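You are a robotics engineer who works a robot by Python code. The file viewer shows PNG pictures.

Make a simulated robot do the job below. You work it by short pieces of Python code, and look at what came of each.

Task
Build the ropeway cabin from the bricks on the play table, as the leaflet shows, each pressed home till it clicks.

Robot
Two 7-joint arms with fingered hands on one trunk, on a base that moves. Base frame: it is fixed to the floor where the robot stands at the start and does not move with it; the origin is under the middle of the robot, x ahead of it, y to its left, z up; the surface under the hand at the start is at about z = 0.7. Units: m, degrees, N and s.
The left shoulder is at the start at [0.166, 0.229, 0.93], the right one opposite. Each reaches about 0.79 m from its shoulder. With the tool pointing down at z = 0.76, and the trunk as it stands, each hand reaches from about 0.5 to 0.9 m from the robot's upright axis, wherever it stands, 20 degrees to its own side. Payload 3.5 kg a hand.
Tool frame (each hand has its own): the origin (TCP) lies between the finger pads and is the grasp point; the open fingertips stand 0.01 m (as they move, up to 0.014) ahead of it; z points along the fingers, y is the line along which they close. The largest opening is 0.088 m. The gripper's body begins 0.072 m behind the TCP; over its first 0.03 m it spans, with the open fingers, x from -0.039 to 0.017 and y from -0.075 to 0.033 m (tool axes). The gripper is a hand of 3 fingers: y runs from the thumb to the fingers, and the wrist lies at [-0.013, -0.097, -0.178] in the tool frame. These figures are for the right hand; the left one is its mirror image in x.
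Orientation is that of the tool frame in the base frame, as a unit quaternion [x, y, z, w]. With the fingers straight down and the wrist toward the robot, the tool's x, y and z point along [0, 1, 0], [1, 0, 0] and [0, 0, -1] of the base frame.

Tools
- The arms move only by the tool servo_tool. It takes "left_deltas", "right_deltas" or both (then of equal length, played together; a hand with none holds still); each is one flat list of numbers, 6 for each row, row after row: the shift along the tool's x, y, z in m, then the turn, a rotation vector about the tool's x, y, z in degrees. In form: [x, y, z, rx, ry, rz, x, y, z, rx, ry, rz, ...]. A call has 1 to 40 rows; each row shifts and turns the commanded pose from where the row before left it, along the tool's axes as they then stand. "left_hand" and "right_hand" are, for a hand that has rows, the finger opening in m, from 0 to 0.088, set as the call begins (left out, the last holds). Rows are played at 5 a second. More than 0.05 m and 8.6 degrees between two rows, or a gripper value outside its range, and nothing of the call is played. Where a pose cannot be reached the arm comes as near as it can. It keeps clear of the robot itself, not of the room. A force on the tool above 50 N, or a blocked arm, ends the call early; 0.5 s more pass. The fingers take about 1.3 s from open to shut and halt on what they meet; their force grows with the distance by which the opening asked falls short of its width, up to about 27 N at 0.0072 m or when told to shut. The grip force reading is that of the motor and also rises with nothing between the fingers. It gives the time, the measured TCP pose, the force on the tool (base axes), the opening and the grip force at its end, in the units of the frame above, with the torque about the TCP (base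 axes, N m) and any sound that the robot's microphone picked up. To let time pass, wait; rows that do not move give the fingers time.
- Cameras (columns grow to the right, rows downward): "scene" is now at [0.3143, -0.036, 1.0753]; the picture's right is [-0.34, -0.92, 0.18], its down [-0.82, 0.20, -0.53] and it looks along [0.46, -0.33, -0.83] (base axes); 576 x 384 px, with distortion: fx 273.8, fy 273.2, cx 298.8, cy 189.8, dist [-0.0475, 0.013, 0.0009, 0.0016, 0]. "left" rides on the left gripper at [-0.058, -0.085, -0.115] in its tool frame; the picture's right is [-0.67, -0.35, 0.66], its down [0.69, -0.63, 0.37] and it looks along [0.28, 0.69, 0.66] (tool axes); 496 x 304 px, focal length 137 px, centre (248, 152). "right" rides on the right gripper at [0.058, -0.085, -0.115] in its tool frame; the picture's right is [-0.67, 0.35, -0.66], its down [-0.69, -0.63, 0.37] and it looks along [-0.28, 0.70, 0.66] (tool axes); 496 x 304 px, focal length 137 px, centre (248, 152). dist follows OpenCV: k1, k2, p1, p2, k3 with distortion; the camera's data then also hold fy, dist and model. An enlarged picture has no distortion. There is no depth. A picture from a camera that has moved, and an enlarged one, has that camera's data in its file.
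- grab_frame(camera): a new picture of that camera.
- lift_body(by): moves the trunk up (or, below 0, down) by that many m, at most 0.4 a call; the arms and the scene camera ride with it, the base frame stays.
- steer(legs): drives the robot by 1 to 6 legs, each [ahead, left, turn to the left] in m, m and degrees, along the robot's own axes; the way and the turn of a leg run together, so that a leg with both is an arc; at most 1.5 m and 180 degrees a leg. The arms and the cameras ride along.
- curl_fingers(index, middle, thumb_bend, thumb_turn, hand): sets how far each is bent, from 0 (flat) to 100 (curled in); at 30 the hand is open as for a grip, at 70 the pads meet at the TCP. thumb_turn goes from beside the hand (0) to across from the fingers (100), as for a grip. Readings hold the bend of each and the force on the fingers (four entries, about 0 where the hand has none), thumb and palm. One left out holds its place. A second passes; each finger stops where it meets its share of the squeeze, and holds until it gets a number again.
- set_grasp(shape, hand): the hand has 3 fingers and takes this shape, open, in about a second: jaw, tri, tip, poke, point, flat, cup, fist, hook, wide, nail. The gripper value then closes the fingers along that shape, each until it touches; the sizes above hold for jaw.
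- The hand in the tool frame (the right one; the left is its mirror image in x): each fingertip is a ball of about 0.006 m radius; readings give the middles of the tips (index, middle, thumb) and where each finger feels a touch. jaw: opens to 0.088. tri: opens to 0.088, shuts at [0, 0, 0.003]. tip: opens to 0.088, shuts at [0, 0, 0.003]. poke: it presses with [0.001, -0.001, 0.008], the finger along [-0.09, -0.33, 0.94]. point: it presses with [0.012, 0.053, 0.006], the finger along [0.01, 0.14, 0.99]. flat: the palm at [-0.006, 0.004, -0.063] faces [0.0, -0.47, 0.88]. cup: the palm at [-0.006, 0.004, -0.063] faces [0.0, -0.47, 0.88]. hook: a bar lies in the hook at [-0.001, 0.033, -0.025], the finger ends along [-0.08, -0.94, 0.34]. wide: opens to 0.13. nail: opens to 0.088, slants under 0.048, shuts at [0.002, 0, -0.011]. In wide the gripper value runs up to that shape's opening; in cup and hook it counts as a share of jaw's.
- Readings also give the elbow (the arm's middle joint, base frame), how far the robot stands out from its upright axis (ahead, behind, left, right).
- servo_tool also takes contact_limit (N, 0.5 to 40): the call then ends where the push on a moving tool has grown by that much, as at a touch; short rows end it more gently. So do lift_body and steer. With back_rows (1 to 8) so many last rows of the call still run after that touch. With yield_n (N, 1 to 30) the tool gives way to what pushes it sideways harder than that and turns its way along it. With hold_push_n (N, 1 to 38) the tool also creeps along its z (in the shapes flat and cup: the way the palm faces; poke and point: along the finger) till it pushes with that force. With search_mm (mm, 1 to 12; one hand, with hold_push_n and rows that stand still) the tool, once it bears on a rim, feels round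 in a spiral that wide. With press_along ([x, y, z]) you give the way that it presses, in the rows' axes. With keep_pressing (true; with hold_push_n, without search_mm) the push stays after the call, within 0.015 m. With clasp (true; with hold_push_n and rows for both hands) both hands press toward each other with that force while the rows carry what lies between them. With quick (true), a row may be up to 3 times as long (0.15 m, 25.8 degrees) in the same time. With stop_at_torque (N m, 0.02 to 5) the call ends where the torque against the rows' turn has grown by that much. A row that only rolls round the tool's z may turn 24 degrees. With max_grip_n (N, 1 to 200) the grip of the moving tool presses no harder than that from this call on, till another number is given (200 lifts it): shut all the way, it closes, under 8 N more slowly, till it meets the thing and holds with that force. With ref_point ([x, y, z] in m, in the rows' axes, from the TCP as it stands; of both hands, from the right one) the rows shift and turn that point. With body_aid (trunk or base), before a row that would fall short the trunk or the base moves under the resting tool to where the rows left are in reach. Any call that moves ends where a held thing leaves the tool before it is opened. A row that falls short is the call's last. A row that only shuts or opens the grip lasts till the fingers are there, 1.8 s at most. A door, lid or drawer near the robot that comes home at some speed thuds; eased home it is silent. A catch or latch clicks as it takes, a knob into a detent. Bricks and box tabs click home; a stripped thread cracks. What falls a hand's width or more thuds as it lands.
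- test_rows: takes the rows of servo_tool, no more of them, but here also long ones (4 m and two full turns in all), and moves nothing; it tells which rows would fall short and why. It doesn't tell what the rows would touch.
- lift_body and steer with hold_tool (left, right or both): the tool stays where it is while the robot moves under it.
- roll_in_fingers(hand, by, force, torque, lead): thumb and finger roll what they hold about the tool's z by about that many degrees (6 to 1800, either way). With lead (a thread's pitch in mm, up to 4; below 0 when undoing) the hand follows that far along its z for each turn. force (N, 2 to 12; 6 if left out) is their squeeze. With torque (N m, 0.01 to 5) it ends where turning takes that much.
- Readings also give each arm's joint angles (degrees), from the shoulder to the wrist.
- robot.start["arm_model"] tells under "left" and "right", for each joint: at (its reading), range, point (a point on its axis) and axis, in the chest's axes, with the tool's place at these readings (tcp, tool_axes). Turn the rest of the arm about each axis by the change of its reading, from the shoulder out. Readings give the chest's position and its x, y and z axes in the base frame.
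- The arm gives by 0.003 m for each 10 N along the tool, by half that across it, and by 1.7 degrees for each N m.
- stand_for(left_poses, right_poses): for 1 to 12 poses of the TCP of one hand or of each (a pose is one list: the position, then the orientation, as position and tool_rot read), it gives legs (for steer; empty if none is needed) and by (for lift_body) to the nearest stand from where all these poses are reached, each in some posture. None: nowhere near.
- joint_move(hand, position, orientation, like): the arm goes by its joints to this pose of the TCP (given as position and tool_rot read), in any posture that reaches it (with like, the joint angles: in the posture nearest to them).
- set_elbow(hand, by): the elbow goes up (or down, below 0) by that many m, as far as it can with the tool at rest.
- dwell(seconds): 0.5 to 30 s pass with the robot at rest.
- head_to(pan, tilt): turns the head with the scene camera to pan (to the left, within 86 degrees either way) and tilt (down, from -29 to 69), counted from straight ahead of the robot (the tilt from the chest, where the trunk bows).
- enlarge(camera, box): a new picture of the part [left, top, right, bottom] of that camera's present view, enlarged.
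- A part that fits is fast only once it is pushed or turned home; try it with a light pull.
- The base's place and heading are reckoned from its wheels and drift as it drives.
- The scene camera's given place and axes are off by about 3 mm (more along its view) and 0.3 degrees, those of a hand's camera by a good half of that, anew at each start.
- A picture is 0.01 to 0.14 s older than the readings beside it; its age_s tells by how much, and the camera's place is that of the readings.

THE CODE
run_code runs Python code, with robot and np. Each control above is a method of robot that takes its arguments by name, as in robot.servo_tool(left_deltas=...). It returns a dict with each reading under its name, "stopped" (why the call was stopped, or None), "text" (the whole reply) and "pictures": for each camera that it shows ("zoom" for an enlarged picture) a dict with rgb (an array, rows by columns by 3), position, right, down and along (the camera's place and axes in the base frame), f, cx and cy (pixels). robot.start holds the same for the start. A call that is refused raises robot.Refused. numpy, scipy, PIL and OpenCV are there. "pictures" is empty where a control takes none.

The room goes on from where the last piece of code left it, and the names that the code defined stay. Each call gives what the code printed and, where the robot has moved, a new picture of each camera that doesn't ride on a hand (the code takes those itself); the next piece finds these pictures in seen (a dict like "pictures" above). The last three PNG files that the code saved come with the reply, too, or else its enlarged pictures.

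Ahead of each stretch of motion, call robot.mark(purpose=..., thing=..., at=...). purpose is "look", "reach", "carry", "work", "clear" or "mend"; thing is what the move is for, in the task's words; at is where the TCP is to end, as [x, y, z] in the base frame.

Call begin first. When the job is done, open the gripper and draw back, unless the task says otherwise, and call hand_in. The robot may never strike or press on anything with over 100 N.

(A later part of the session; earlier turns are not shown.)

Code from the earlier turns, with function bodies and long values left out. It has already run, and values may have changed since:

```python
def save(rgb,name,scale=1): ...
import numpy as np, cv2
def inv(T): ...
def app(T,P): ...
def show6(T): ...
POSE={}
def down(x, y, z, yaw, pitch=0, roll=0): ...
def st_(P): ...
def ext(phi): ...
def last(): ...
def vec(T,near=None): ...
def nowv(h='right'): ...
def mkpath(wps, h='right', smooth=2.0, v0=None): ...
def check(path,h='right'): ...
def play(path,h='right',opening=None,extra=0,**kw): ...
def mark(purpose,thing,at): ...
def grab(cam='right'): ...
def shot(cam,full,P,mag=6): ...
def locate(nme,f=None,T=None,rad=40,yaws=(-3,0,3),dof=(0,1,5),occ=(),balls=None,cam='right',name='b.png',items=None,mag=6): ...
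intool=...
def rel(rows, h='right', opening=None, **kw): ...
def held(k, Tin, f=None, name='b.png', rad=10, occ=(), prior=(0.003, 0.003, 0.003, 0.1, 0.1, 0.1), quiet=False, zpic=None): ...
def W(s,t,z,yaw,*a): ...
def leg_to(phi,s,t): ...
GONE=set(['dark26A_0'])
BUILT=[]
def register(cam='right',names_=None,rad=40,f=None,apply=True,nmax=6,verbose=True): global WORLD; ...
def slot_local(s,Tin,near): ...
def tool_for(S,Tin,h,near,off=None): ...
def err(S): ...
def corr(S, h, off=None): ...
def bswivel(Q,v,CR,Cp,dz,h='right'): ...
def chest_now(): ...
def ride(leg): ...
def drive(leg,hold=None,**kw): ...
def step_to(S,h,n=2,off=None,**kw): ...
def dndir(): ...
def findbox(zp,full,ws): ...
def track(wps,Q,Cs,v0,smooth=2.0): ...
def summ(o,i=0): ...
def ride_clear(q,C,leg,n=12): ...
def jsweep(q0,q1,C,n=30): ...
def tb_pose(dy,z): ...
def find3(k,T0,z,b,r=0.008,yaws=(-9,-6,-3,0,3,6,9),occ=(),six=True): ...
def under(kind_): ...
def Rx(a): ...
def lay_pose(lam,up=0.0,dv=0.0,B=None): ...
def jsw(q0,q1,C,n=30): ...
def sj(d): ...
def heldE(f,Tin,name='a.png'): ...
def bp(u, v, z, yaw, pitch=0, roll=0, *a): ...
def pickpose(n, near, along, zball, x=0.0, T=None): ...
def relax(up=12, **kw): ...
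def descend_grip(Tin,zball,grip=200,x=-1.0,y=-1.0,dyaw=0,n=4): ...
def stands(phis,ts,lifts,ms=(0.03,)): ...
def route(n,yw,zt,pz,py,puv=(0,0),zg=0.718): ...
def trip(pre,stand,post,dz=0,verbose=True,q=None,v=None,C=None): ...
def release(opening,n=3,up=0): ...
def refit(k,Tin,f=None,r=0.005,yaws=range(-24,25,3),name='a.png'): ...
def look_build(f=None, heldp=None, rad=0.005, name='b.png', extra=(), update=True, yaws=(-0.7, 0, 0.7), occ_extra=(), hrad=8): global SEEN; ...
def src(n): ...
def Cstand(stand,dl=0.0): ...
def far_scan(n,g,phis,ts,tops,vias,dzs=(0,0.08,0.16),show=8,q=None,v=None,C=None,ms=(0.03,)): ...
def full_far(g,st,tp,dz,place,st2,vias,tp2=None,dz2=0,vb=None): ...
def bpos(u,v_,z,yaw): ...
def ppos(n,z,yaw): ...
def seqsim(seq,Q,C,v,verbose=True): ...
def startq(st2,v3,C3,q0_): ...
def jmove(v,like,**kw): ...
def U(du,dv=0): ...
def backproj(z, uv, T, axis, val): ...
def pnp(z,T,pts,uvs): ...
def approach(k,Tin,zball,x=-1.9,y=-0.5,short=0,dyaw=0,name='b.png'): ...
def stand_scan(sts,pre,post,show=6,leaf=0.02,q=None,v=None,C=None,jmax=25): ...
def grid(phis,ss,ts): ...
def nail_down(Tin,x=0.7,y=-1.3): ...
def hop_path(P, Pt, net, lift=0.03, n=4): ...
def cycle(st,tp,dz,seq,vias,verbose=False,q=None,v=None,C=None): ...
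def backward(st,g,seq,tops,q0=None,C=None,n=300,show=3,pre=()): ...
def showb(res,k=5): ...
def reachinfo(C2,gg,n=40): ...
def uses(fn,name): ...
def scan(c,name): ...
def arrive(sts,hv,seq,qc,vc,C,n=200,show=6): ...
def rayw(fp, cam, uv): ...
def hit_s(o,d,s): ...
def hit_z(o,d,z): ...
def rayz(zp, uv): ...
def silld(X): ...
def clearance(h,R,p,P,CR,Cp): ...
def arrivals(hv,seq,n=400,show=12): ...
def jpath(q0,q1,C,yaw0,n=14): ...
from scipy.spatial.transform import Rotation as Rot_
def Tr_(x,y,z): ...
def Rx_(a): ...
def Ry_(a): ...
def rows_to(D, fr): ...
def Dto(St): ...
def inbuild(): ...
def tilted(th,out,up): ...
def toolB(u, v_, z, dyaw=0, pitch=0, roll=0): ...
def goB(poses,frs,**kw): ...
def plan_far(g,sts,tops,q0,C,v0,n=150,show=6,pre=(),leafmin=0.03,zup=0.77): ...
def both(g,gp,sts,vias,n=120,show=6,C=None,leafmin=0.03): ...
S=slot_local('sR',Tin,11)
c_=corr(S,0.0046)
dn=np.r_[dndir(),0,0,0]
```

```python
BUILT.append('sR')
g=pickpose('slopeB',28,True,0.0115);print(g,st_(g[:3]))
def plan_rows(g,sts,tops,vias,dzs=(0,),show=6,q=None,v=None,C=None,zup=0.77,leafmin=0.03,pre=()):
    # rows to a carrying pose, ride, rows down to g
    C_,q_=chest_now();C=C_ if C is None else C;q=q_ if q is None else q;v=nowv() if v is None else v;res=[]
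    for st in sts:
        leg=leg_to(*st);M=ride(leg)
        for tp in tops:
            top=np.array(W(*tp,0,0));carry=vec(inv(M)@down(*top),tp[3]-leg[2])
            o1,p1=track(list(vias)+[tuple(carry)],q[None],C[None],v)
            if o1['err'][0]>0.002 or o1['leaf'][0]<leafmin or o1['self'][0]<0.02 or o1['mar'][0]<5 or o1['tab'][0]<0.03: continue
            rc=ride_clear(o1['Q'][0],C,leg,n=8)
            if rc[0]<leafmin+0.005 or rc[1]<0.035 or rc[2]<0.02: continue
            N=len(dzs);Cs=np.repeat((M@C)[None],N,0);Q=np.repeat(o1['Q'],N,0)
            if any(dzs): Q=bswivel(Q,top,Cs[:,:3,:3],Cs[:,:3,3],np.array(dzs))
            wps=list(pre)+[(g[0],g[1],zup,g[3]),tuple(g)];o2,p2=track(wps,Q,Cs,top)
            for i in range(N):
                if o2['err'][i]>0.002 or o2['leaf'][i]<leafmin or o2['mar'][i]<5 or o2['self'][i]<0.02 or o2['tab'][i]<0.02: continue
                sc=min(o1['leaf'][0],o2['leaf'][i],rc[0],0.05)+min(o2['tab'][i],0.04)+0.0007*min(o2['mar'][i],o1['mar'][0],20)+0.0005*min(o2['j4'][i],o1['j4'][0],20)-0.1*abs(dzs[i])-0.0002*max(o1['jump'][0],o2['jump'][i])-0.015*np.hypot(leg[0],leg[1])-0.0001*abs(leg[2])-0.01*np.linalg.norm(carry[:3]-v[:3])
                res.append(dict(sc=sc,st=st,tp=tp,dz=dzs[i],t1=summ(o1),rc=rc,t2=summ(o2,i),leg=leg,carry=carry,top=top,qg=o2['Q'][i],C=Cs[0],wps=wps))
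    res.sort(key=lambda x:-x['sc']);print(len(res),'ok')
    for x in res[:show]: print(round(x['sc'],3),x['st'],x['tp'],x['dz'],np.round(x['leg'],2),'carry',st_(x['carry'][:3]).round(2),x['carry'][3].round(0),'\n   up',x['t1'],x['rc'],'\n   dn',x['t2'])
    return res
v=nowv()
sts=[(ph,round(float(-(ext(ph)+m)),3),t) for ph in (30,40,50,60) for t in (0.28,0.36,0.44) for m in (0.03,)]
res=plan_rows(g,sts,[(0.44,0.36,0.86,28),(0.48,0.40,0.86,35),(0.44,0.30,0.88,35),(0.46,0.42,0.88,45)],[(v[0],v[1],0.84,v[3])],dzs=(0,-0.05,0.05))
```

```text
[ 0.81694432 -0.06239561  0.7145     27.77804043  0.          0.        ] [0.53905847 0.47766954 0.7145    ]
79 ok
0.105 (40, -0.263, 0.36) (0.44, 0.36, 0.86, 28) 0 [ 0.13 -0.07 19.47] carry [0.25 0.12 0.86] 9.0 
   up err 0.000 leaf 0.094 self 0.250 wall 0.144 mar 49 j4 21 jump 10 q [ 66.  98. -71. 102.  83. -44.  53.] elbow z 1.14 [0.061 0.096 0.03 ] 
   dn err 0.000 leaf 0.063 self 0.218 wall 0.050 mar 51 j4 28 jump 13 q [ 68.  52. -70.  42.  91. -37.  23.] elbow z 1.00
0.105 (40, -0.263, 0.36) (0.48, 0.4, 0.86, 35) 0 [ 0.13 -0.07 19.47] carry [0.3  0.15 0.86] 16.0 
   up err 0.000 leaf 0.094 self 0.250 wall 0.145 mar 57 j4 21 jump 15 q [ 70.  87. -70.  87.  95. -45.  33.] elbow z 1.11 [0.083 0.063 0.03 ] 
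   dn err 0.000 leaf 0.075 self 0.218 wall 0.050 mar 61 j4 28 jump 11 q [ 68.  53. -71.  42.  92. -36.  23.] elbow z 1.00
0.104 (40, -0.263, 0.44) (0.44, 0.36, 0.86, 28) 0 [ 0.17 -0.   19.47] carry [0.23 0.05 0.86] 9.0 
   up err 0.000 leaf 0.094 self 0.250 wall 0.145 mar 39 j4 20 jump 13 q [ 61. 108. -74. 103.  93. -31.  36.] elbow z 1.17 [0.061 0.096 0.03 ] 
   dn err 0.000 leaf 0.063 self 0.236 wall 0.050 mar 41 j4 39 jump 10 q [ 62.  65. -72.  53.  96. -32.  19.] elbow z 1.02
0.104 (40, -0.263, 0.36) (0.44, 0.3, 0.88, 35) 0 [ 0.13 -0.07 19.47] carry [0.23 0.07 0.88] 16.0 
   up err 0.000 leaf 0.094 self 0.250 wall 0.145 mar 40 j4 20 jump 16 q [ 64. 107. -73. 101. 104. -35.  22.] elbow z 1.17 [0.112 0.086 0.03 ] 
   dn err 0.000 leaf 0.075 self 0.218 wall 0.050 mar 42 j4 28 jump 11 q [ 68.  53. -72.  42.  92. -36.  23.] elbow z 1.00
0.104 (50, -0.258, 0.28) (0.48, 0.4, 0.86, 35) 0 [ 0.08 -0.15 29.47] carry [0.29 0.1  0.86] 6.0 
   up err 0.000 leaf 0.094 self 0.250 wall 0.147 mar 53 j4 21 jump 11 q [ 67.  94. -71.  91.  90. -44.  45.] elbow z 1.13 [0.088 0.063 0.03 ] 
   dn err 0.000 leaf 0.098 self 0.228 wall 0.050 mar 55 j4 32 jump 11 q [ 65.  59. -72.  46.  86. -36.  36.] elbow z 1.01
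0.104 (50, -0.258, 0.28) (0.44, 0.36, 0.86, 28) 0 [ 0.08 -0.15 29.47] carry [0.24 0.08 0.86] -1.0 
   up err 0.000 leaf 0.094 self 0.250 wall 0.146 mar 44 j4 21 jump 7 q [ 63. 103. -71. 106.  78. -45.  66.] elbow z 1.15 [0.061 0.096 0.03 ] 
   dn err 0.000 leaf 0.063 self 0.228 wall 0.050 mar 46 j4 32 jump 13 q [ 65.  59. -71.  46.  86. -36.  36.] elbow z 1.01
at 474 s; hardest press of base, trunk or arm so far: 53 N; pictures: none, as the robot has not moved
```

```python
x=res[1]
mark('clear','white slope',bpos(28,0,135,0)[:3])
r=release(0.086,n=3)
mark('reach','white slope',g[:3]);v=nowv()
pth=mkpath([(v[0],v[1],0.84,v[3]),tuple(x['carry'])]);o=check(pth);assert o['ok'] and o['leaf'].min()>0.035
r=play(pth,max_grip_n=200)
C,q=chest_now();leg=leg_to(*x['st']);rc=ride_clear(q,C,leg,n=12);print(rc);assert rc[0]>0.04 and rc[1]>0.04 and rc[2]>0.02
r=drive(leg)
f=grab();register(f=f)
Tl,z=locate('slopeB',f,rad=25)
```

```text
t=474.9 stop=None | tcp [ 416.4 -226.5  786.4] ypr [10.15  0.22  2.79] | F [0.2, -0.4, 0.1] M [-0.02, 0.03, -0.01] | open 0.0742 grip 0.0 ff [0.1, 0.0, 0.1, 0.0, 0.0, 0.0]
   q [61.9, 81.0, -71.1, 121.4, 54.5, -64.0, 98.2] elbow [0.2136, -0.5032, 1.0731] clear [0.096, 0.132, 0.25] chest [-0.1055, -0.0682, 1.0913] tips [[0.0047, 0.0435, 0.0032], [-0.009, 0.0427, 0.0035], [-0.0016, -0.0465, 0.0017]]
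   * right joints allow a turn about the tool's z of : [60.0, -30.0]
   * hardest press of base, trunk or arm so far : 53 N
   * stops so far : 1
sim: rows 8 ikerr 0.0002 leaf 0.096@0 table/wall 0.142 self 0.250 jointmargin 21(j4) q_end [ 70.  88. -70.  88.  95. -45.  34.] elbow [ 0.202 -0.516  1.111]
test: every row is in reach
t=477.7 stop=None | tcp [ 546.4 -364.8  858.8] ypr [15.29 -0.18  0.14] | F [0.6, -0.7, -0.6] M [0.03, -0.02, 0.02] | open 0.0765 grip 0.0 ff [0.0, 0.1, 0.0, 0.0, 0.0, 0.1]
   q [67.7, 88.0, -67.2, 88.2, 93.8, -45.9, 34.8] elbow [0.2047, -0.5121, 1.1128] clear [0.206, 0.205, 0.251] chest [-0.1031, -0.068, 1.0912] tips [[0.0057, 0.0481, 0.0017], [-0.0099, 0.0482, 0.0029], [0.0, -0.049, 0.0011]]
   * right joints allow a turn about the tool's z of : [110.0, -80.0]
   * hardest press of base, trunk or arm so far : 53 N
   * stops so far : 1
[0.081 0.064 0.03 ]
t=480.5 stop=None | tcp [ 747.8 -138.7  858.7] ypr [34.52 -0.26  0.  ] | F [-0.7, -0.5, -0.5] M [-0.02, -0.04, 0.02] | open 0.0765 grip 0.0 ff [0.1, 0.0, 0.0, 0.0, 0.1, 0.0]
   q [67.7, 88.0, -67.3, 88.4, 93.5, -45.9, 35.2] elbow [0.4738, -0.3895, 1.1141] clear [0.093, 0.065, 0.251] chest [0.038, -0.0695, 1.091] tips [[0.0057, 0.0481, 0.0017], [-0.0099, 0.0482, 0.0029], [0.0, -0.049, 0.0011]]
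   * hardest press of base, trunk or arm so far : 53 N
   * stops so far : 1
   stand [39.631 -0.267  0.365]
reg [('slopeB', 1.06, 0.95, [-3.3, 1.1], 0.0), ('grey24', 0.79, 0.93, [-2.0, 2.2], 0.26), ('greyA', 0.78, 0.93, [-1.7, 2.4], 0.23), ('greyB', 0.95, 0.94, [-2.9, 1.3], -0.15)]
shift mm [-2.4  1.8] yaw 0.18 resid 0.7
slopeB score 1.02 xyz(mm) [816.31 -64.24 700.  ] ypr [-152.4    0.     0. ] shift [-0.5 -0.6  0. ] frac 0.95 rms 0.49 
   6dof xyz(mm) [817.65 -63.51 698.09] ypr [-152.28    0.54   -0.56] sd [0.43 0.17 0.65 0.32 0.23 0.11] 0.4
at 484 s; hardest press of base, trunk or arm so far: 53 N; pictures: scene, b.png
```

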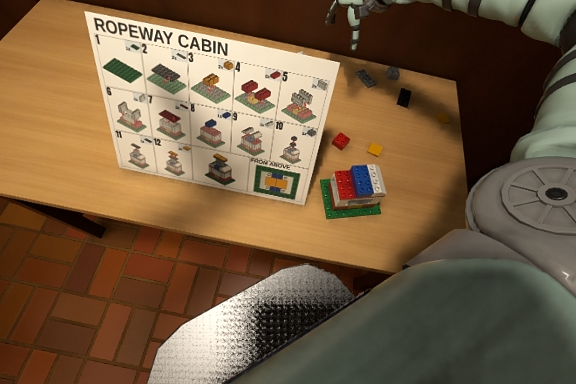

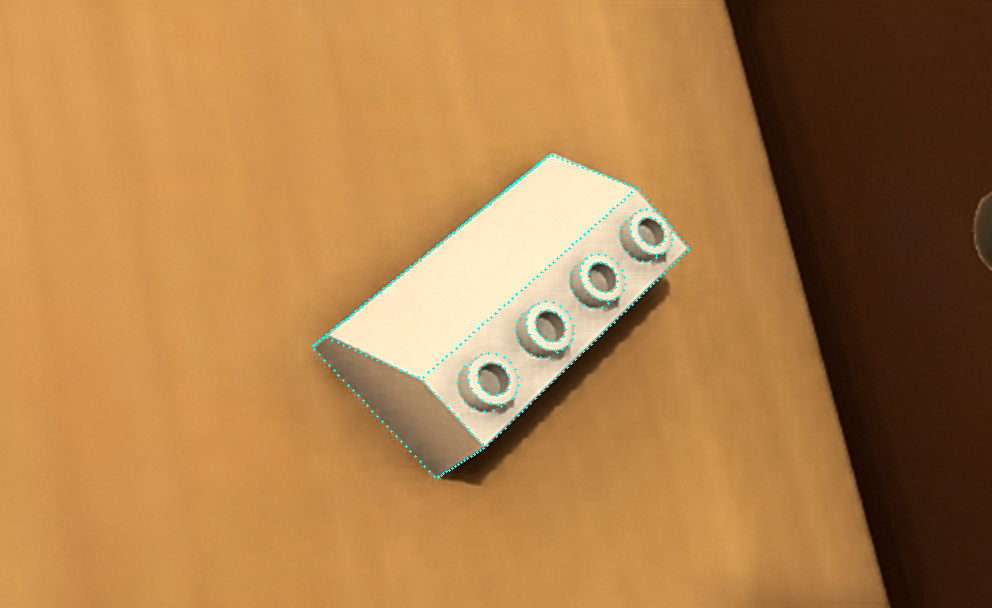

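```python
POSE['slopeB']=Tl;g=pickpose('slopeB',28,True,0.0115)
pth=mkpath([(g[0]-0.015,g[1]-0.015,0.79,g[3]+1),(g[0],g[1],0.744,g[3])]);o=check(pth);assert o['ok'] and o['leaf'].min()>0.035 and o['tab'].min()>0.03
r=play(pth)
f=grab();Tl,z=locate('slopeB',f,rad=15);Tin=intool(z['fit6'],z);print(show6(Tin),show6(intool(Tl,z)))
```

```text
sim: rows 6 ikerr 0.0002 leaf 0.094@5 table/wall 0.050 self 0.225 jointmargin 49(j4) q_end [ 69.  57. -70.  51.  87. -41.  31.] elbow [ 0.511 -0.271  1.015]
test: every row is in reach
t=488.6 stop=None | tcp [817.2 -62.4 745.6] ypr [27.51  0.39 -0.23] | F [-0.2, -0.7, 0.1] M [-0.01, 0.04, -0.02] | open 0.0765 grip 0.0 ff [0.1, 0.1, 0.0, 0.0, 0.0, 0.0]
   q [69.1, 56.9, -68.3, 50.0, 86.4, -41.8, 30.9] elbow [0.5059, -0.2593, 1.0159] clear [0.092, 0.05, 0.224] chest [0.0378, -0.0691, 1.091] tips [[0.0057, 0.0481, 0.0017], [-0.0099, 0.0482, 0.0029], [0.0, -0.049, 0.0011]]
   * right joints allow a turn about the tool's z of : [60.0, 0.0]
   * hardest press of base, trunk or arm so far : 53 N
   * stops so far : 1
slopeB score 0.86 xyz(mm) [817.74 -66.13 700.  ] ypr [-152.36    0.      0.  ] shift [ 1.4 -1.9  0. ] frac 0.94 rms 0.7 
   6dof xyz(mm) [819.11 -66.06 698.3 ] ypr [-151.85    1.18   -0.58] sd [0.26 0.08 0.4  0.42 0.35 0.18] 0.53
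xyz(mm) [-2.55 -0.7  46.43] ypr [-90.64  -1.38 179.22] xyz(mm) [-2.   -1.95 44.74] ypr [-90.13  -0.19 179.79]
at 489 s; hardest press of base, trunk or arm so far: 53 N; pictures: scene, b.png
```

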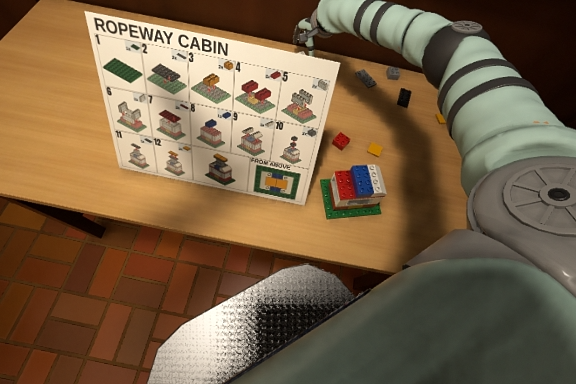

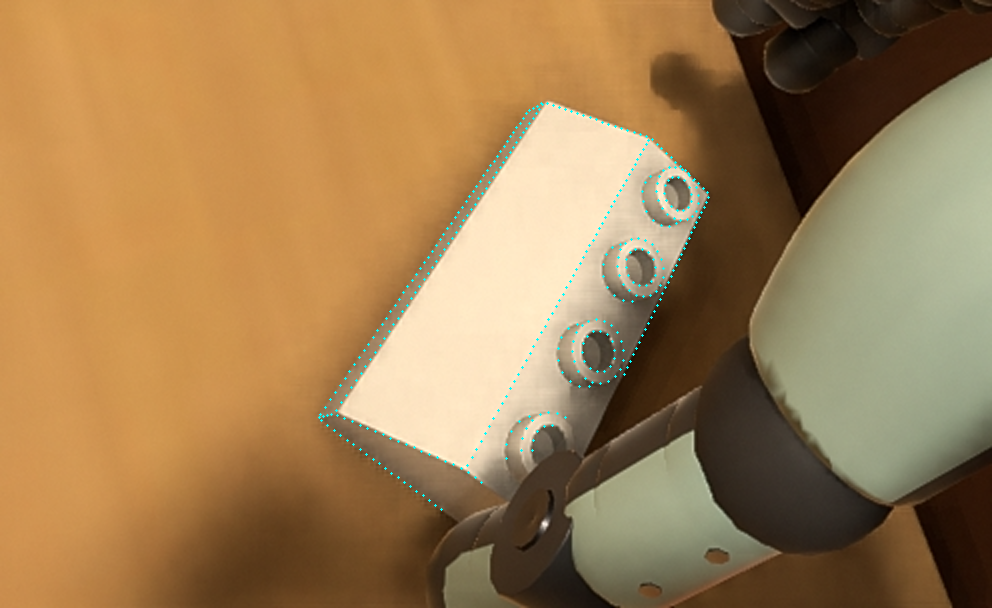

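```python
Tin=intool(Tl,z);Tin[:3,3]=(Tin[:3,3]+intool(z['fit6'],z)[:3,3])/2
Tin=descend_grip(Tin,11.5,grip=12,x=1.0,y=-1.0)
Tin,z=held('slope',Tin);print(last().get('right_touch'))
```

```text
t=492.2 stop=None | tcp [819.1 -66.8 713.6] ypr [27.51  0.35 -0.08] | F [0.0, 0.6, 0.6] M [-0.01, -0.04, 0.01] | open 0.0765 grip 0.2 ff [0.0, 0.0, 0.1, 0.1, 0.1, 0.1]
   q [67.0, 52.6, -67.0, 43.0, 87.9, -38.4, 24.4] elbow [0.501, -0.2475, 0.9981] clear [0.081, 0.047, 0.218] chest [0.0379, -0.069, 1.091] tips [[0.0057, 0.0481, 0.0017], [-0.0099, 0.0482, 0.0029], [0.0, -0.049, 0.0011]]
   * right joints allow a turn about the tool's z of : [0.0, 0.0]
   * hardest press of base, trunk or arm so far : 53 N
   * stops so far : 1
t=494.3 stop=None | tcp [819.1 -66.8 713.8] ypr [27.51  0.39 -0.23] | F [0.6, 1.0, 0.5] M [-0.02, 0.02, -0.03] | open 0.0568 grip 12.1 ff [8.2, 4.3, 0.0, 0.1, 12.3, 0.1]
   q [67.1, 52.6, -67.0, 43.0, 87.8, -38.4, 24.5] elbow [0.501, -0.2475, 0.9981] clear [0.081, 0.047, 0.218] chest [0.0378, -0.069, 1.091] tips [[0.0048, 0.0364, 0.0033], [-0.0089, 0.037, 0.0033], [-0.0008, -0.0352, 0.0017]]
   * left_mean force : [0.05, 0.05, -0.24]
   * right_mean force : [-0.19, 0.11, 0.04]
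   * right_touch : [[0.0053, 0.0334, 0.0027], [-0.0097, 0.0336, 0.0027], [0.0, -0.0312, 0.0024]]
   * right joints allow a turn about the tool's z of : [0.0, 0.0]
   * hardest press of base, trunk or arm so far : 53 N
   * stops so far : 1
held slope xyz(mm) [ 1.4   2.24 15.88] ypr [-91.09  -1.69 177.68] sd [0.25 0.06 0.31 0.37 0.36 0.17] frac 0.96 rms 0.6
[[0.0053, 0.0334, 0.0027], [-0.0097, 0.0336, 0.0027], [0.0, -0.0312, 0.0024]]
at 494 s; hardest press of base, trunk or arm so far: 53 N; pictures: scene, b.png
```

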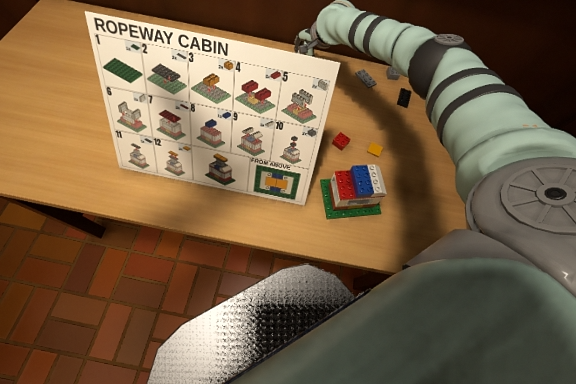

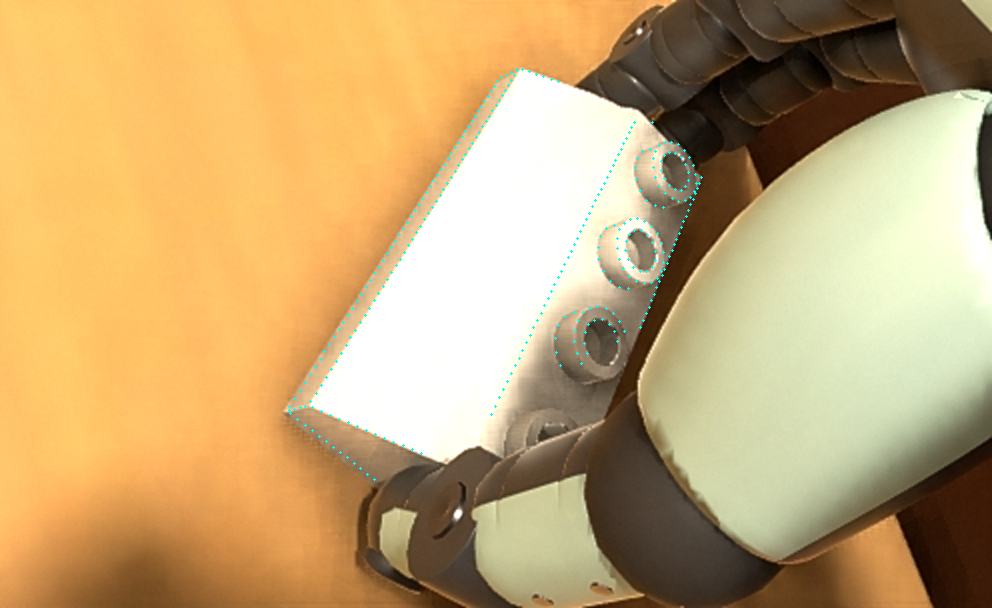

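```python
GONE.add('slopeB') if isinstance(GONE,set) else GONE.append('slopeB')
v=nowv();lift=[(v[0]-0.01,v[1]-0.01,0.77,v[3]),W(0.48,0.40,0.86,35)]
S=slot_local('sL',Tin,11);tv=tool_for(S,Tin,0.016,11,off=U(-6,0));print(show6(S),tv);assert abs(tv[3]-11)<10
post=[bpos(20,0,150,12),bpos(-38,0,145,11),tuple(tv),bpos(-32,0,90,10.5),bpos(-32,0,140,10.5)]
res=stand_scan(grid((15,20,25,30),(-0.38,-0.41,-0.45),(0.28,0.32,0.36)),lift,post,leaf=0.025,jmax=35)
```

```text
xyz(mm) [-32.    0.   76.8] ypr [-90.   0.   0.] [ 0.39930086 -0.16276735  0.8087841   9.45323006  1.65004426 -2.35474298]
pre err 0.001 leaf 0.091 self 0.222 wall 0.049 mar 60 j4 33 jump 12 q [ 67.  87. -65.  88.  94. -48.  35.] elbow z 1.10
36 ok of 36
  0.059 (15, -0.38, 0.36) [ -0.11   0.05 -24.45] [0.093 0.063 0.031] [0.312 0.083 0.86 ] 
      err 0.000 leaf 0.037 self 0.209 wall 0.160 mar 59 j4 16 jump 12 q [ 75.  65. -71. 127.  69. -91. 110.] elbow z 1.06
  0.059 (15, -0.45, 0.28) [-2.100e-01  1.000e-02 -2.445e+01] [0.094 0.063 0.031] [0.242 0.003 0.86 ] 
      err 0.000 leaf 0.037 self 0.207 wall 0.160 mar 60 j4 37 jump 10 q [ 83.  50. -73. 103.  71. -86. 101.] elbow z 1.05
  0.059 (15, -0.45, 0.32) [ -0.19   0.04 -24.45] [0.09  0.063 0.031] [0.242 0.043 0.86 ] 
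      err 0.000 leaf 0.037 self 0.218 wall 0.160 mar 60 j4 34 jump 11 q [ 80.  57. -72. 108.  70. -84.  99.] elbow z 1.05
  0.059 (15, -0.41, 0.28) [-1.700e-01 -1.000e-02 -2.445e+01] [0.094 0.063 0.031] [0.282 0.003 0.86 ] 
      err 0.000 leaf 0.037 self 0.208 wall 0.160 mar 60 j4 29 jump 11 q [ 82.  50. -73. 112.  71. -93. 110.] elbow z 1.05
  0.059 (15, -0.45, 0.36) [ -0.17   0.08 -24.45] [0.083 0.063 0.031] [0.242 0.083 0.86 ] 
      err 0.000 leaf 0.037 self 0.228 wall 0.160 mar 60 j4 32 jump 11 q [ 77.  64. -70. 112.  69. -80.  96.] elbow z 1.06
  0.059 (15, -0.41, 0.32) [ -0.15   0.03 -24.45] [0.094 0.063 0.031] [0.282 0.043 0.86 ] 
      err 0.000 leaf 0.037 self 0.220 wall 0.160 mar 60 j4 26 jump 12 q [ 79.  58. -72. 117.  70. -90. 108.] elbow z 1.05
at 494 s; hardest press of base, trunk or arm so far: 53 N; pictures: none, as the robot has not moved
```

```python
for r_ in res:
    if r_[1][0]>=20 and r_[1][1]>-0.42: print(round(r_[0],3),r_[1],np.round(r_[2],2),r_[5])
st=(20,-0.41,0.32)
mark('carry','white slope',tv[:3])
pth=mkpath(lift);o=check(pth);assert o['ok'] and o['leaf'].min()>0.035 and o['tab'].min()>0.03
r=play(pth)
C,q=chest_now();leg=leg_to(*st);rc=ride_clear(q,C,leg,n=12);print(rc);assert rc[0]>0.04 and rc[1]>0.04 and rc[2]>0.02
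r=drive(leg)
f=grab();register(f=f);Tin,z=held('slope',Tin,f)
```

```text
0.059 (20, -0.38, 0.32) [ -0.12   0.02 -19.45] err 0.000 leaf 0.037 self 0.205 wall 0.160 mar 54 j4 15 jump 13 q [ 76.  65. -71. 128.  70. -96. 117.] elbow z 1.06
0.058 (20, -0.41, 0.36) [ -0.13   0.07 -19.45] err 0.000 leaf 0.037 self 0.233 wall 0.161 mar 58 j4 18 jump 13 q [ 72.  73. -69. 126.  68. -85. 107.] elbow z 1.07
0.058 (20, -0.41, 0.28) [ -0.17  -0.   -19.45] err 0.000 leaf 0.037 self 0.220 wall 0.160 mar 58 j4 25 jump 13 q [ 80.  58. -72. 117.  71. -94. 114.] elbow z 1.06
0.058 (20, -0.38, 0.28) [ -0.14  -0.02 -19.45] err 0.000 leaf 0.037 self 0.212 wall 0.160 mar 51 j4 19 jump 14 q [ 79.  57. -73. 123.  72. -99. 120.] elbow z 1.05
0.058 (20, -0.41, 0.32) [ -0.15   0.03 -19.45] err 0.000 leaf 0.037 self 0.230 wall 0.160 mar 59 j4 21 jump 14 q [ 76.  65. -71. 122.  70. -90. 111.] elbow z 1.06
0.058 (25, -0.41, 0.32) [ -0.15   0.04 -14.45] err 0.000 leaf 0.037 self 0.228 wall 0.161 mar 57 j4 17 jump 15 q [ 73.  73. -70. 127.  69. -90. 114.] elbow z 1.07
0.057 (25, -0.38, 0.28) [-1.400e-01 -1.000e-02 -1.445e+01] err 0.000 leaf 0.037 self 0.204 wall 0.160 mar 48 j4 14 jump 15 q [  76.   65.  -72.  128.   72. -100.  124.] elbow z 1.06
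0.057 (25, -0.41, 0.28) [-1.700e-01  1.000e-02 -1.445e+01] err 0.000 leaf 0.037 self 0.230 wall 0.160 mar 55 j4 20 jump 15 q [ 77.  65. -71. 122.  71. -94. 117.] elbow z 1.06
0.057 (30, -0.41, 0.28) [-0.17  0.01 -9.45] err 0.000 leaf 0.037 self 0.227 wall 0.161 mar 52 j4 16 jump 17 q [ 73.  73. -70. 127.  71. -94. 120.] elbow z 1.07
0.056 (25, -0.41, 0.36) [ -0.13   0.07 -14.45] err 0.000 leaf 0.037 self 0.228 wall 0.160 mar 54 j4 13 jump 16 q [ 68.  81. -68. 131.  67. -84. 110.] elbow z 1.09
0.055 (20, -0.38, 0.36) [ -0.1    0.05 -19.45] err 0.000 leaf 0.037 self 0.203 wall 0.160 mar 56 j4 12 jump 14 q [ 72.  73. -69. 132.  68. -90. 113.] elbow z 1.07
0.054 (30, -0.41, 0.32) [-0.15  0.05 -9.45] err 0.000 leaf 0.037 self 0.223 wall 0.160 mar 53 j4 12 jump 18 q [ 69.  81. -69. 131.  68. -88. 116.] elbow z 1.09
0.054 (25, -0.38, 0.32) [ -0.12   0.02 -14.45] err 0.000 leaf 0.037 self 0.199 wall 0.160 mar 51 j4 10 jump 15 q [ 72.  73. -70. 133.  70. -95. 120.] elbow z 1.07
0.053 (30, -0.38, 0.28) [-0.14 -0.   -9.45] err 0.000 leaf 0.037 self 0.198 wall 0.160 mar 45 j4 10 jump 17 q [  73.   72.  -71.  133.   72. -100.  127.] elbow z 1.07
0.052 (30, -0.41, 0.36) [-0.12  0.08 -9.45] err 0.000 leaf 0.037 self 0.225 wall 0.160 mar 48 j4 9 jump 17 q [ 64.  90. -67. 135.  65. -81. 112.] elbow z 1.10
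0.052 (25, -0.38, 0.36) [ -0.1    0.06 -14.45] err 0.000 leaf 0.037 self 0.199 wall 0.160 mar 52 j4 7 jump 15 q [ 68.  81. -68. 136.  67. -89. 116.] elbow z 1.08
0.05 (30, -0.38, 0.32) [-0.12  0.03 -9.45] err 0.000 leaf 0.037 self 0.194 wall 0.160 mar 48 j4 6 jump 16 q [ 68.  81. -69. 137.  69. -94. 123.] elbow z 1.08
0.048 (30, -0.38, 0.36) [-0.1   0.06 -9.45] err 0.000 leaf 0.037 self 0.195 wall 0.160 mar 45 j4 3 jump 16 q [ 63.  90. -67. 141.  65. -86. 118.] elbow z 1.10
sim: rows 6 ikerr 0.0000 leaf 0.090@0 table/wall 0.049 self 0.222 jointmargin 45(j4) q_end [ 67.  87. -65.  88.  94. -48.  35.] elbow [ 0.476 -0.393  1.102]
test: every row is in reach
t=495.9 stop=None | tcp [ 746.7 -134.1  859.9] ypr [34.74 -0.31 -0.1 ] | F [-0.5, -0.4, 0.7] M [-0.03, 0.01, 0.01] | open 0.0568 grip 11.7 ff [8.0, 4.0, 0.0, 0.0, 12.3, 0.0]
   q [67.0, 87.8, -66.1, 89.3, 92.4, -46.4, 36.3] elbow [0.4718, -0.3892, 1.1097] clear [0.091, 0.067, 0.251] chest [0.0375, -0.0696, 1.0912] tips [[0.0048, 0.0364, 0.0033], [-0.0089, 0.037, 0.0033], [-0.0008, -0.0352, 0.0017]]
   * right_touch : [[0.0045, 0.0329, 0.0036], [-0.009, 0.0331, 0.0036], [0.0008, -0.0311, 0.0021]]
   * right joints allow a turn about the tool's z of : [110.0, -80.0]
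   * hardest press of base, trunk or arm so far : 53 N
   * stops so far : 1
[0.084 0.067 0.031]
t=498.0 stop=None | tcp [ 541.6 -403.5  859.5] ypr [16.26 -0.44  0.18] | F [0.4, 0.1, -0.8] M [0.01, -0.01, 0.0] | open 0.0563 grip 12.0 ff [8.2, 4.6, 0.0, 0.0, 12.7, 0.1]
   q [66.8, 87.7, -65.9, 89.1, 93.2, -46.0, 35.1] elbow [0.2013, -0.5582, 1.1108] clear [0.246, 0.206, 0.251] chest [-0.1069, -0.1133, 1.0916] tips [[0.0058, 0.0359, 0.0031], [-0.0089, 0.037, 0.0033], [-0.0011, -0.0346, 0.0022]]
   * right_touch : [[0.0067, 0.0326, 0.0031], [-0.009, 0.033, 0.0035], [-0.0008, -0.032, 0.0016]]
   * hardest press of base, trunk or arm so far : 53 N
   * stops so far : 1
   stand [20.649 -0.404  0.316]
reg [('tileA', 1.02, 0.78, [1.0, -0.5], 0.0), ('red22', 0.97, 0.92, [1.4, -0.3], 0.31), ('tileB', 0.46, 0.5, [2.1, 4.4], 2.54), ('black', 0.8, 0.84, [-0.1, -0.2], -0.93), ('grey24', 0.76, 0.88, [-1.3, -0.5], -0.18), ('greyA', 0.8, 0.9, [-1.9, 0.1], -0.31)]
shift mm [ 0.1 -0.3] yaw -0.04 resid 2.0
held slope xyz(mm) [ 1.27  2.49 16.14] ypr [-92.29  -1.78 177.14] sd [0.25 0.1  0.32 0.39 0.37 0.18] frac 0.94 rms 0.65
at 498 s; hardest press of base, trunk or arm so far: 53 N; pictures: scene, b.png
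```

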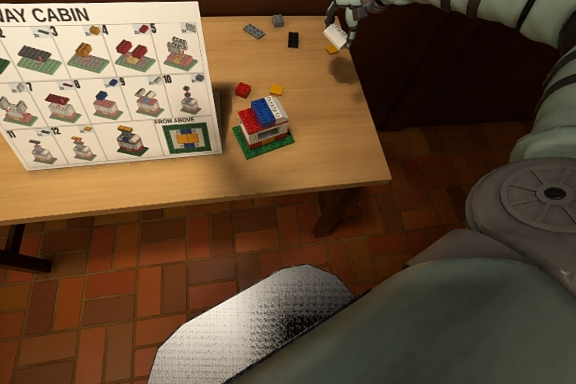

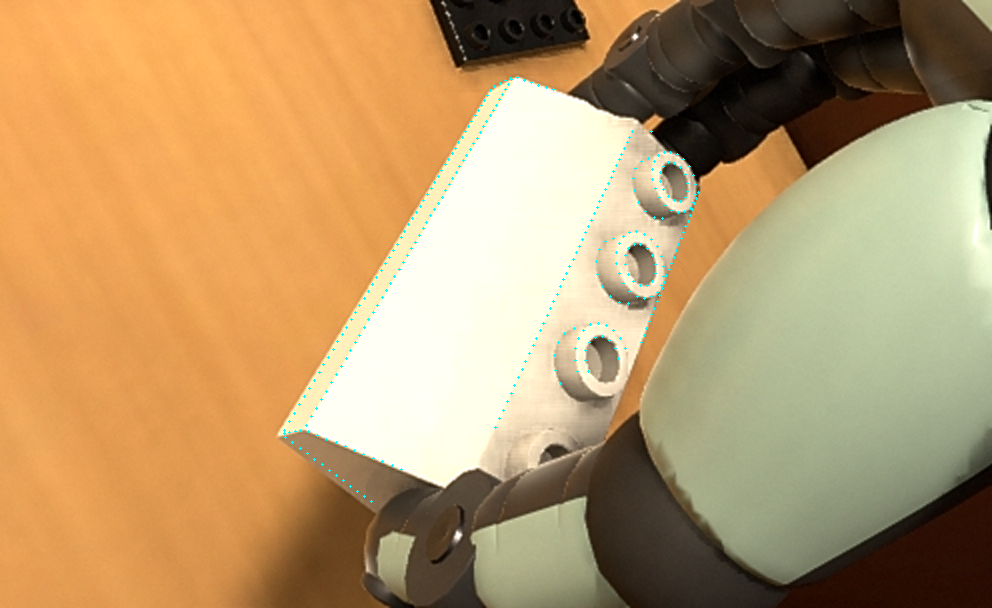

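```python
Tin0=Tin.copy()
Tin[:3,:3]=Rot_.from_euler('ZYX',[-91.8,-0.8,178.7],degrees=True).as_matrix();Tin[:3,3]=[0.0015,0.0018,0.0153]
S=slot_local('sL',Tin,11);tv=tool_for(S,Tin,0.016,11,off=U(-6,0));print(tv)
pth=mkpath([bpos(20,10,152,12),bpos(-36,0,146,10),tuple(tv)]);o=check(pth);assert o['ok'] and o['leaf'].min()>0.03
r=play(pth)
_=look_build(grab(),heldp=('slope',Tin),rad=0.006,hrad=5);err(S)
```

```text
[ 0.39953609 -0.16311438  0.80815307  8.74409826  0.75876788 -1.32448633]
sim: rows 10 ikerr 0.0002 leaf 0.034@9 table/wall 0.154 self 0.229 jointmargin 21(j4) q_end [ 74.  62. -74. 120.  66. -92. 115.] elbow [ 0.275 -0.466  1.044]
test: every row is in reach
t=500.3 stop=None | tcp [ 400.3 -162.7  809.5] ypr [ 8.55  0.83 -1.15] | F [-1.2, -0.4, -0.3] M [0.02, 0.0, -0.01] | open 0.0575 grip 12.2 ff [8.1, 4.3, 0.0, 0.0, 12.4, 0.1]
   q [73.3, 61.5, -72.8, 120.1, 66.3, -93.0, 114.9] elbow [0.2755, -0.4618, 1.0434] clear [0.034, 0.156, 0.229] chest [-0.1061, -0.1126, 1.0899] tips [[0.0056, 0.0364, 0.003], [-0.009, 0.0361, 0.0033], [0.0007, -0.0348, 0.0026]]
   * right_touch : [[0.005, 0.0325, 0.0026], [-0.009, 0.0332, 0.003], [-0.0009, -0.0319, 0.0037]]
   * right joints allow a turn about the tool's z of : [40.0, -310.0]
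   * hardest press of base, trunk or arm so far : 53 N
   * stops so far : 1
held slope xyz(mm) [ 1.21  1.82 16.12] ypr [-91.38  -1.9  177.89] sd [0.24 0.15 0.35 0.4  0.41 0.18] frac 0.9 rms 0.63
build score 1.04 xyz(mm) [ 408.96 -196.4   701.32] ypr [-79.32   0.38  -0.27] moved [1.1 2.7 1.3] sd [0.06 0.05 0.12 0.04 0.04 0.03] frac 0.92 rms 0.55
off slot: u -5.55 v -1.91 up 16.25 mm | tilt about u 1.32 about v 0.47 yaw -0.60 deg
at 500 s; hardest press of base, trunk or arm so far: 53 N; pictures: scene, b.png
```

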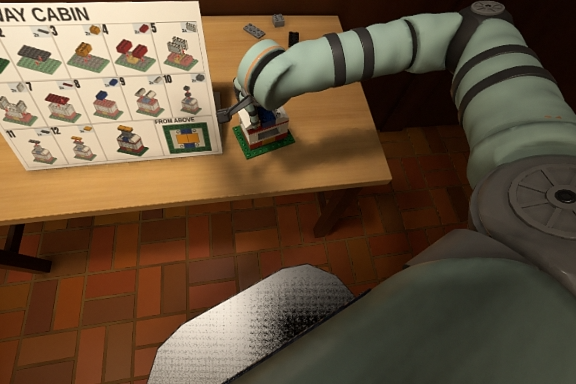

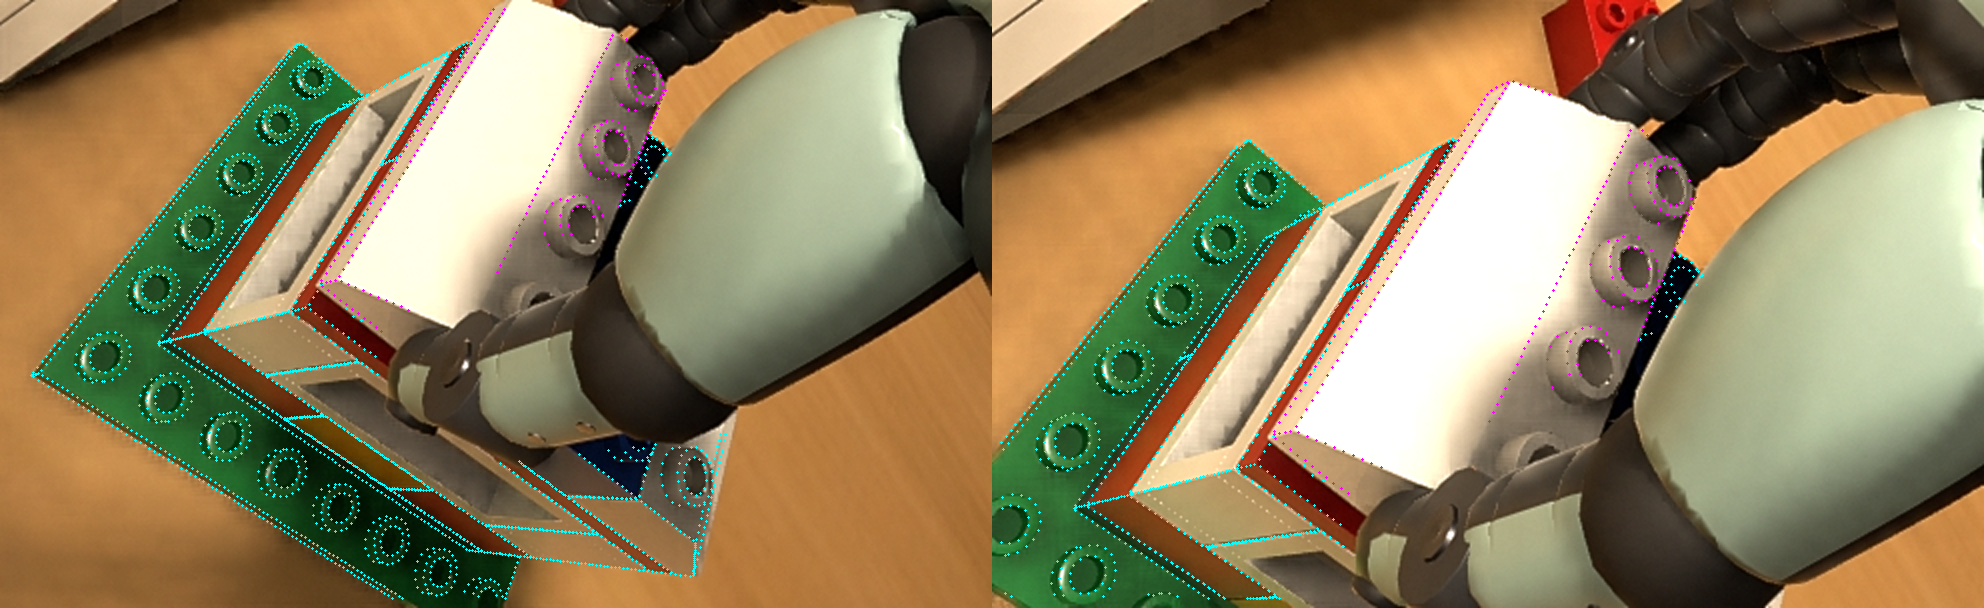

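```python
d=corr(S,0.006,U(-1.0,0));d[3:5]*=0.4;r=rel([d/2]*2)
_=look_build(grab(),heldp=('slope',SEEN['Tin']),rad=0.003,hrad=0);err(S)
z=shot('right',SEEN['f'],app(SEEN['B'],np.array([[-60,-45,60],[-10,-45,100],[-60,-10,60],[-10,-10,100]])/1000));save(z['rgb'],'a.png',2)
```

```text
t=501.0 stop=None | tcp [ 403.  -166.5  797.9] ypr [ 9.13  1.22 -1.76] | F [0.4, 1.0, -0.1] M [0.0, -0.02, 0.03] | open 0.0575 grip 12.2 ff [8.0, 4.5, 0.0, 0.1, 12.3, 0.0]
   q [72.2, 61.4, -73.1, 118.8, 64.7, -91.2, 112.9] elbow [0.2751, -0.4617, 1.0396] clear [0.035, 0.144, 0.229] chest [-0.106, -0.1126, 1.0899] tips [[0.0056, 0.0364, 0.003], [-0.009, 0.0361, 0.0033], [0.0007, -0.0348, 0.0026]]
   * right_touch : [[0.0053, 0.0313, 0.003], [-0.0096, 0.0336, 0.0031], [0.0, -0.031, 0.0029]]
   * right joints allow a turn about the tool's z of : [40.0, -310.0]
   * hardest press of base, trunk or arm so far : 53 N
   * stops so far : 1
held slope xyz(mm) [ 1.19  1.83 16.12] ypr [-91.36  -1.95 177.95] sd [0.24 0.15 0.35 0.39 0.41 0.18] frac 0.93 rms 0.69
build score 1.05 xyz(mm) [ 409.4  -197.43  700.89] ypr [-79.36   0.34  -0.2 ] moved [ 0.4 -1.   0.9] sd [0.06 0.05 0.11 0.04 0.04 0.03] frac 0.92 rms 0.56
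off slot: u -0.77 v 0.72 up 6.16 mm | tilt about u 1.08 about v -0.02 yaw -0.09 deg
at 501 s; hardest press of base, trunk or arm so far: 53 N; pictures: scene, b.png, a.png
```

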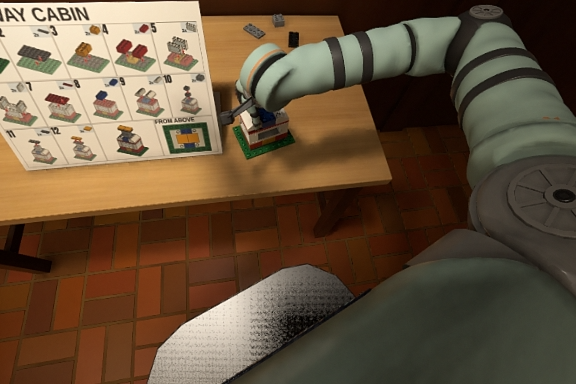

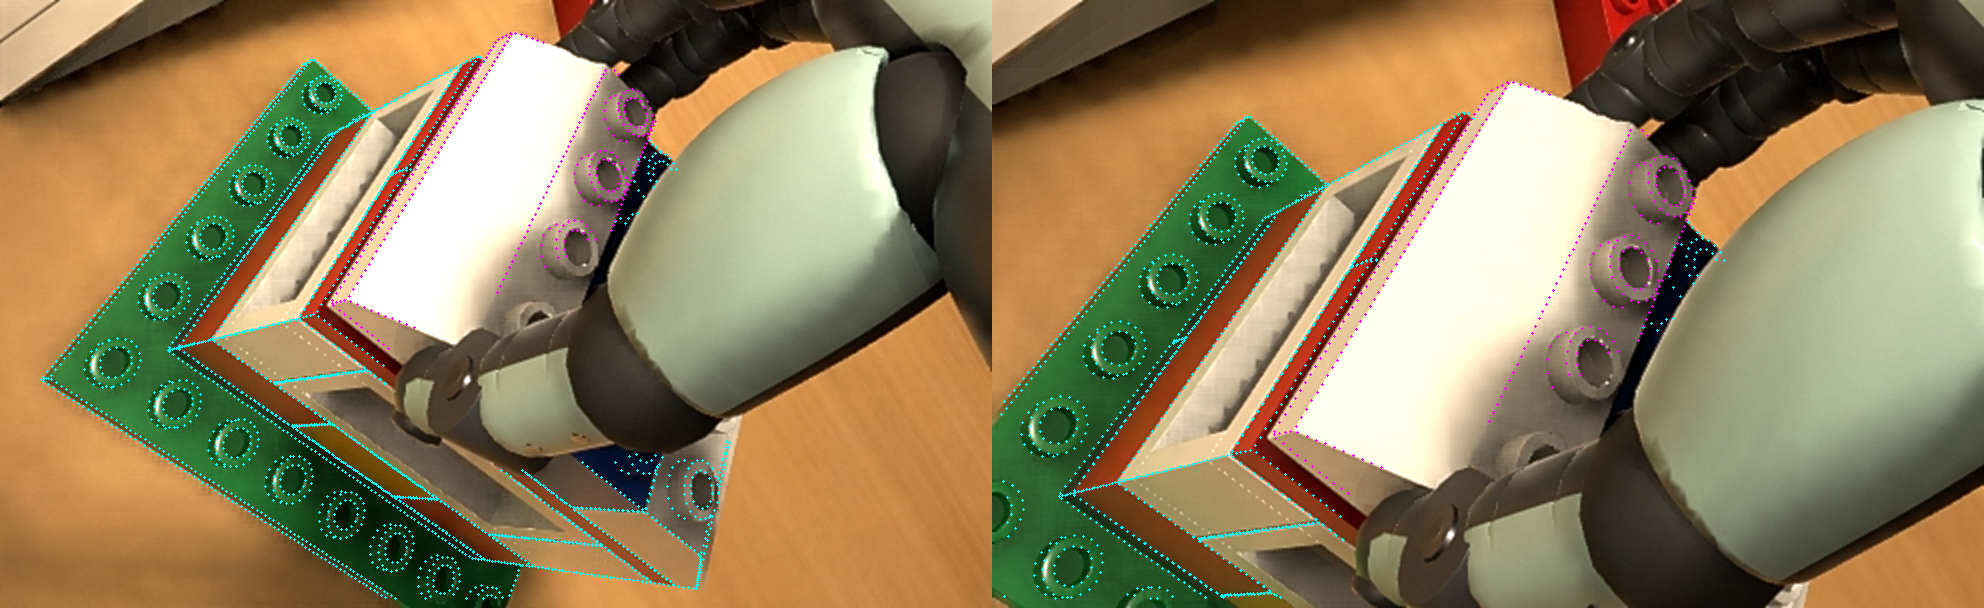

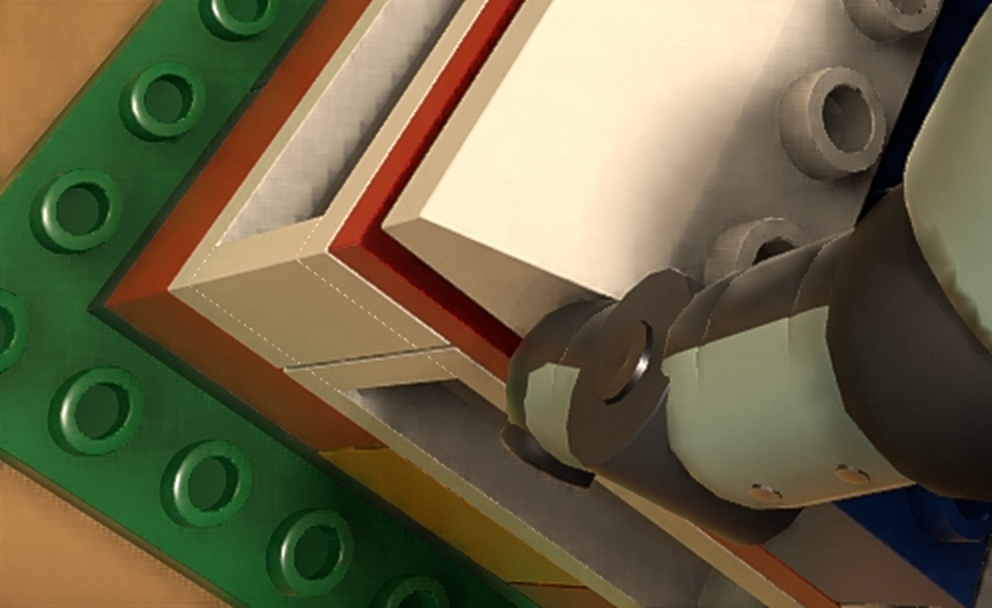

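```python
mark('work','white slope',bpos(-31,0,92,0)[:3])
dn=np.r_[dndir(),0,0,0]
c_=corr(S,0.0046);c_[3:]*=0.4
r=rel([c_,dn*2,dn*2,dn*2])
_=look_build(grab(),heldp=('slope',SEEN['Tin']),rad=0.003,hrad=4);err(S)
z=shot('right',SEEN['f'],app(SEEN['B'],np.array([[-60,-45,60],[-10,-45,100],[-60,-10,60],[-10,-10,100]])/1000));save(z['rgb'],'a.png',2)
```

```text
t=502.0 stop=None | tcp [ 402.9 -167.7  794.6] ypr [ 9.2   1.26 -1.35] | F [0.2, 0.1, 7.1] M [0.04, -0.18, -0.02] | open 0.0575 grip 12.9 ff [8.2, 5.0, 0.0, 0.0, 12.2, 0.1]
   q [71.4, 61.3, -73.1, 118.4, 63.9, -90.2, 112.5] elbow [0.2716, -0.4642, 1.0378] clear [0.037, 0.141, 0.229] chest [-0.1087, -0.1129, 1.0908] tips [[0.0056, 0.0364, 0.003], [-0.009, 0.0361, 0.0033], [0.0007, -0.0348, 0.0026]]
   * right_touch : [[0.005, 0.0318, 0.0021], [-0.0097, 0.0325, 0.003], [0.0004, -0.031, 0.0031]]
   * right joints allow a turn about the tool's z of : [40.0, -310.0]
   * hardest press of base, trunk or arm so far : 53 N
   * stops so far : 1
held slope xyz(mm) [ 1.24  1.88 15.18] ypr [-91.19  -2.64 177.49] sd [0.24 0.15 0.34 0.4  0.42 0.19] frac 0.93 rms 0.68
build score 1.05 xyz(mm) [ 409.99 -197.74  700.75] ypr [-79.37   0.49  -0.24] moved [ 0.6 -0.3  0.7] sd [0.06 0.05 0.11 0.03 0.04 0.03] frac 0.91 rms 0.58
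off slot: u -0.35 v -0.17 up 2.74 mm | tilt about u 1.64 about v 0.63 yaw -0.23 deg
at 502 s; hardest press of base, trunk or arm so far: 53 N; pictures: scene, b.png, a.png
```

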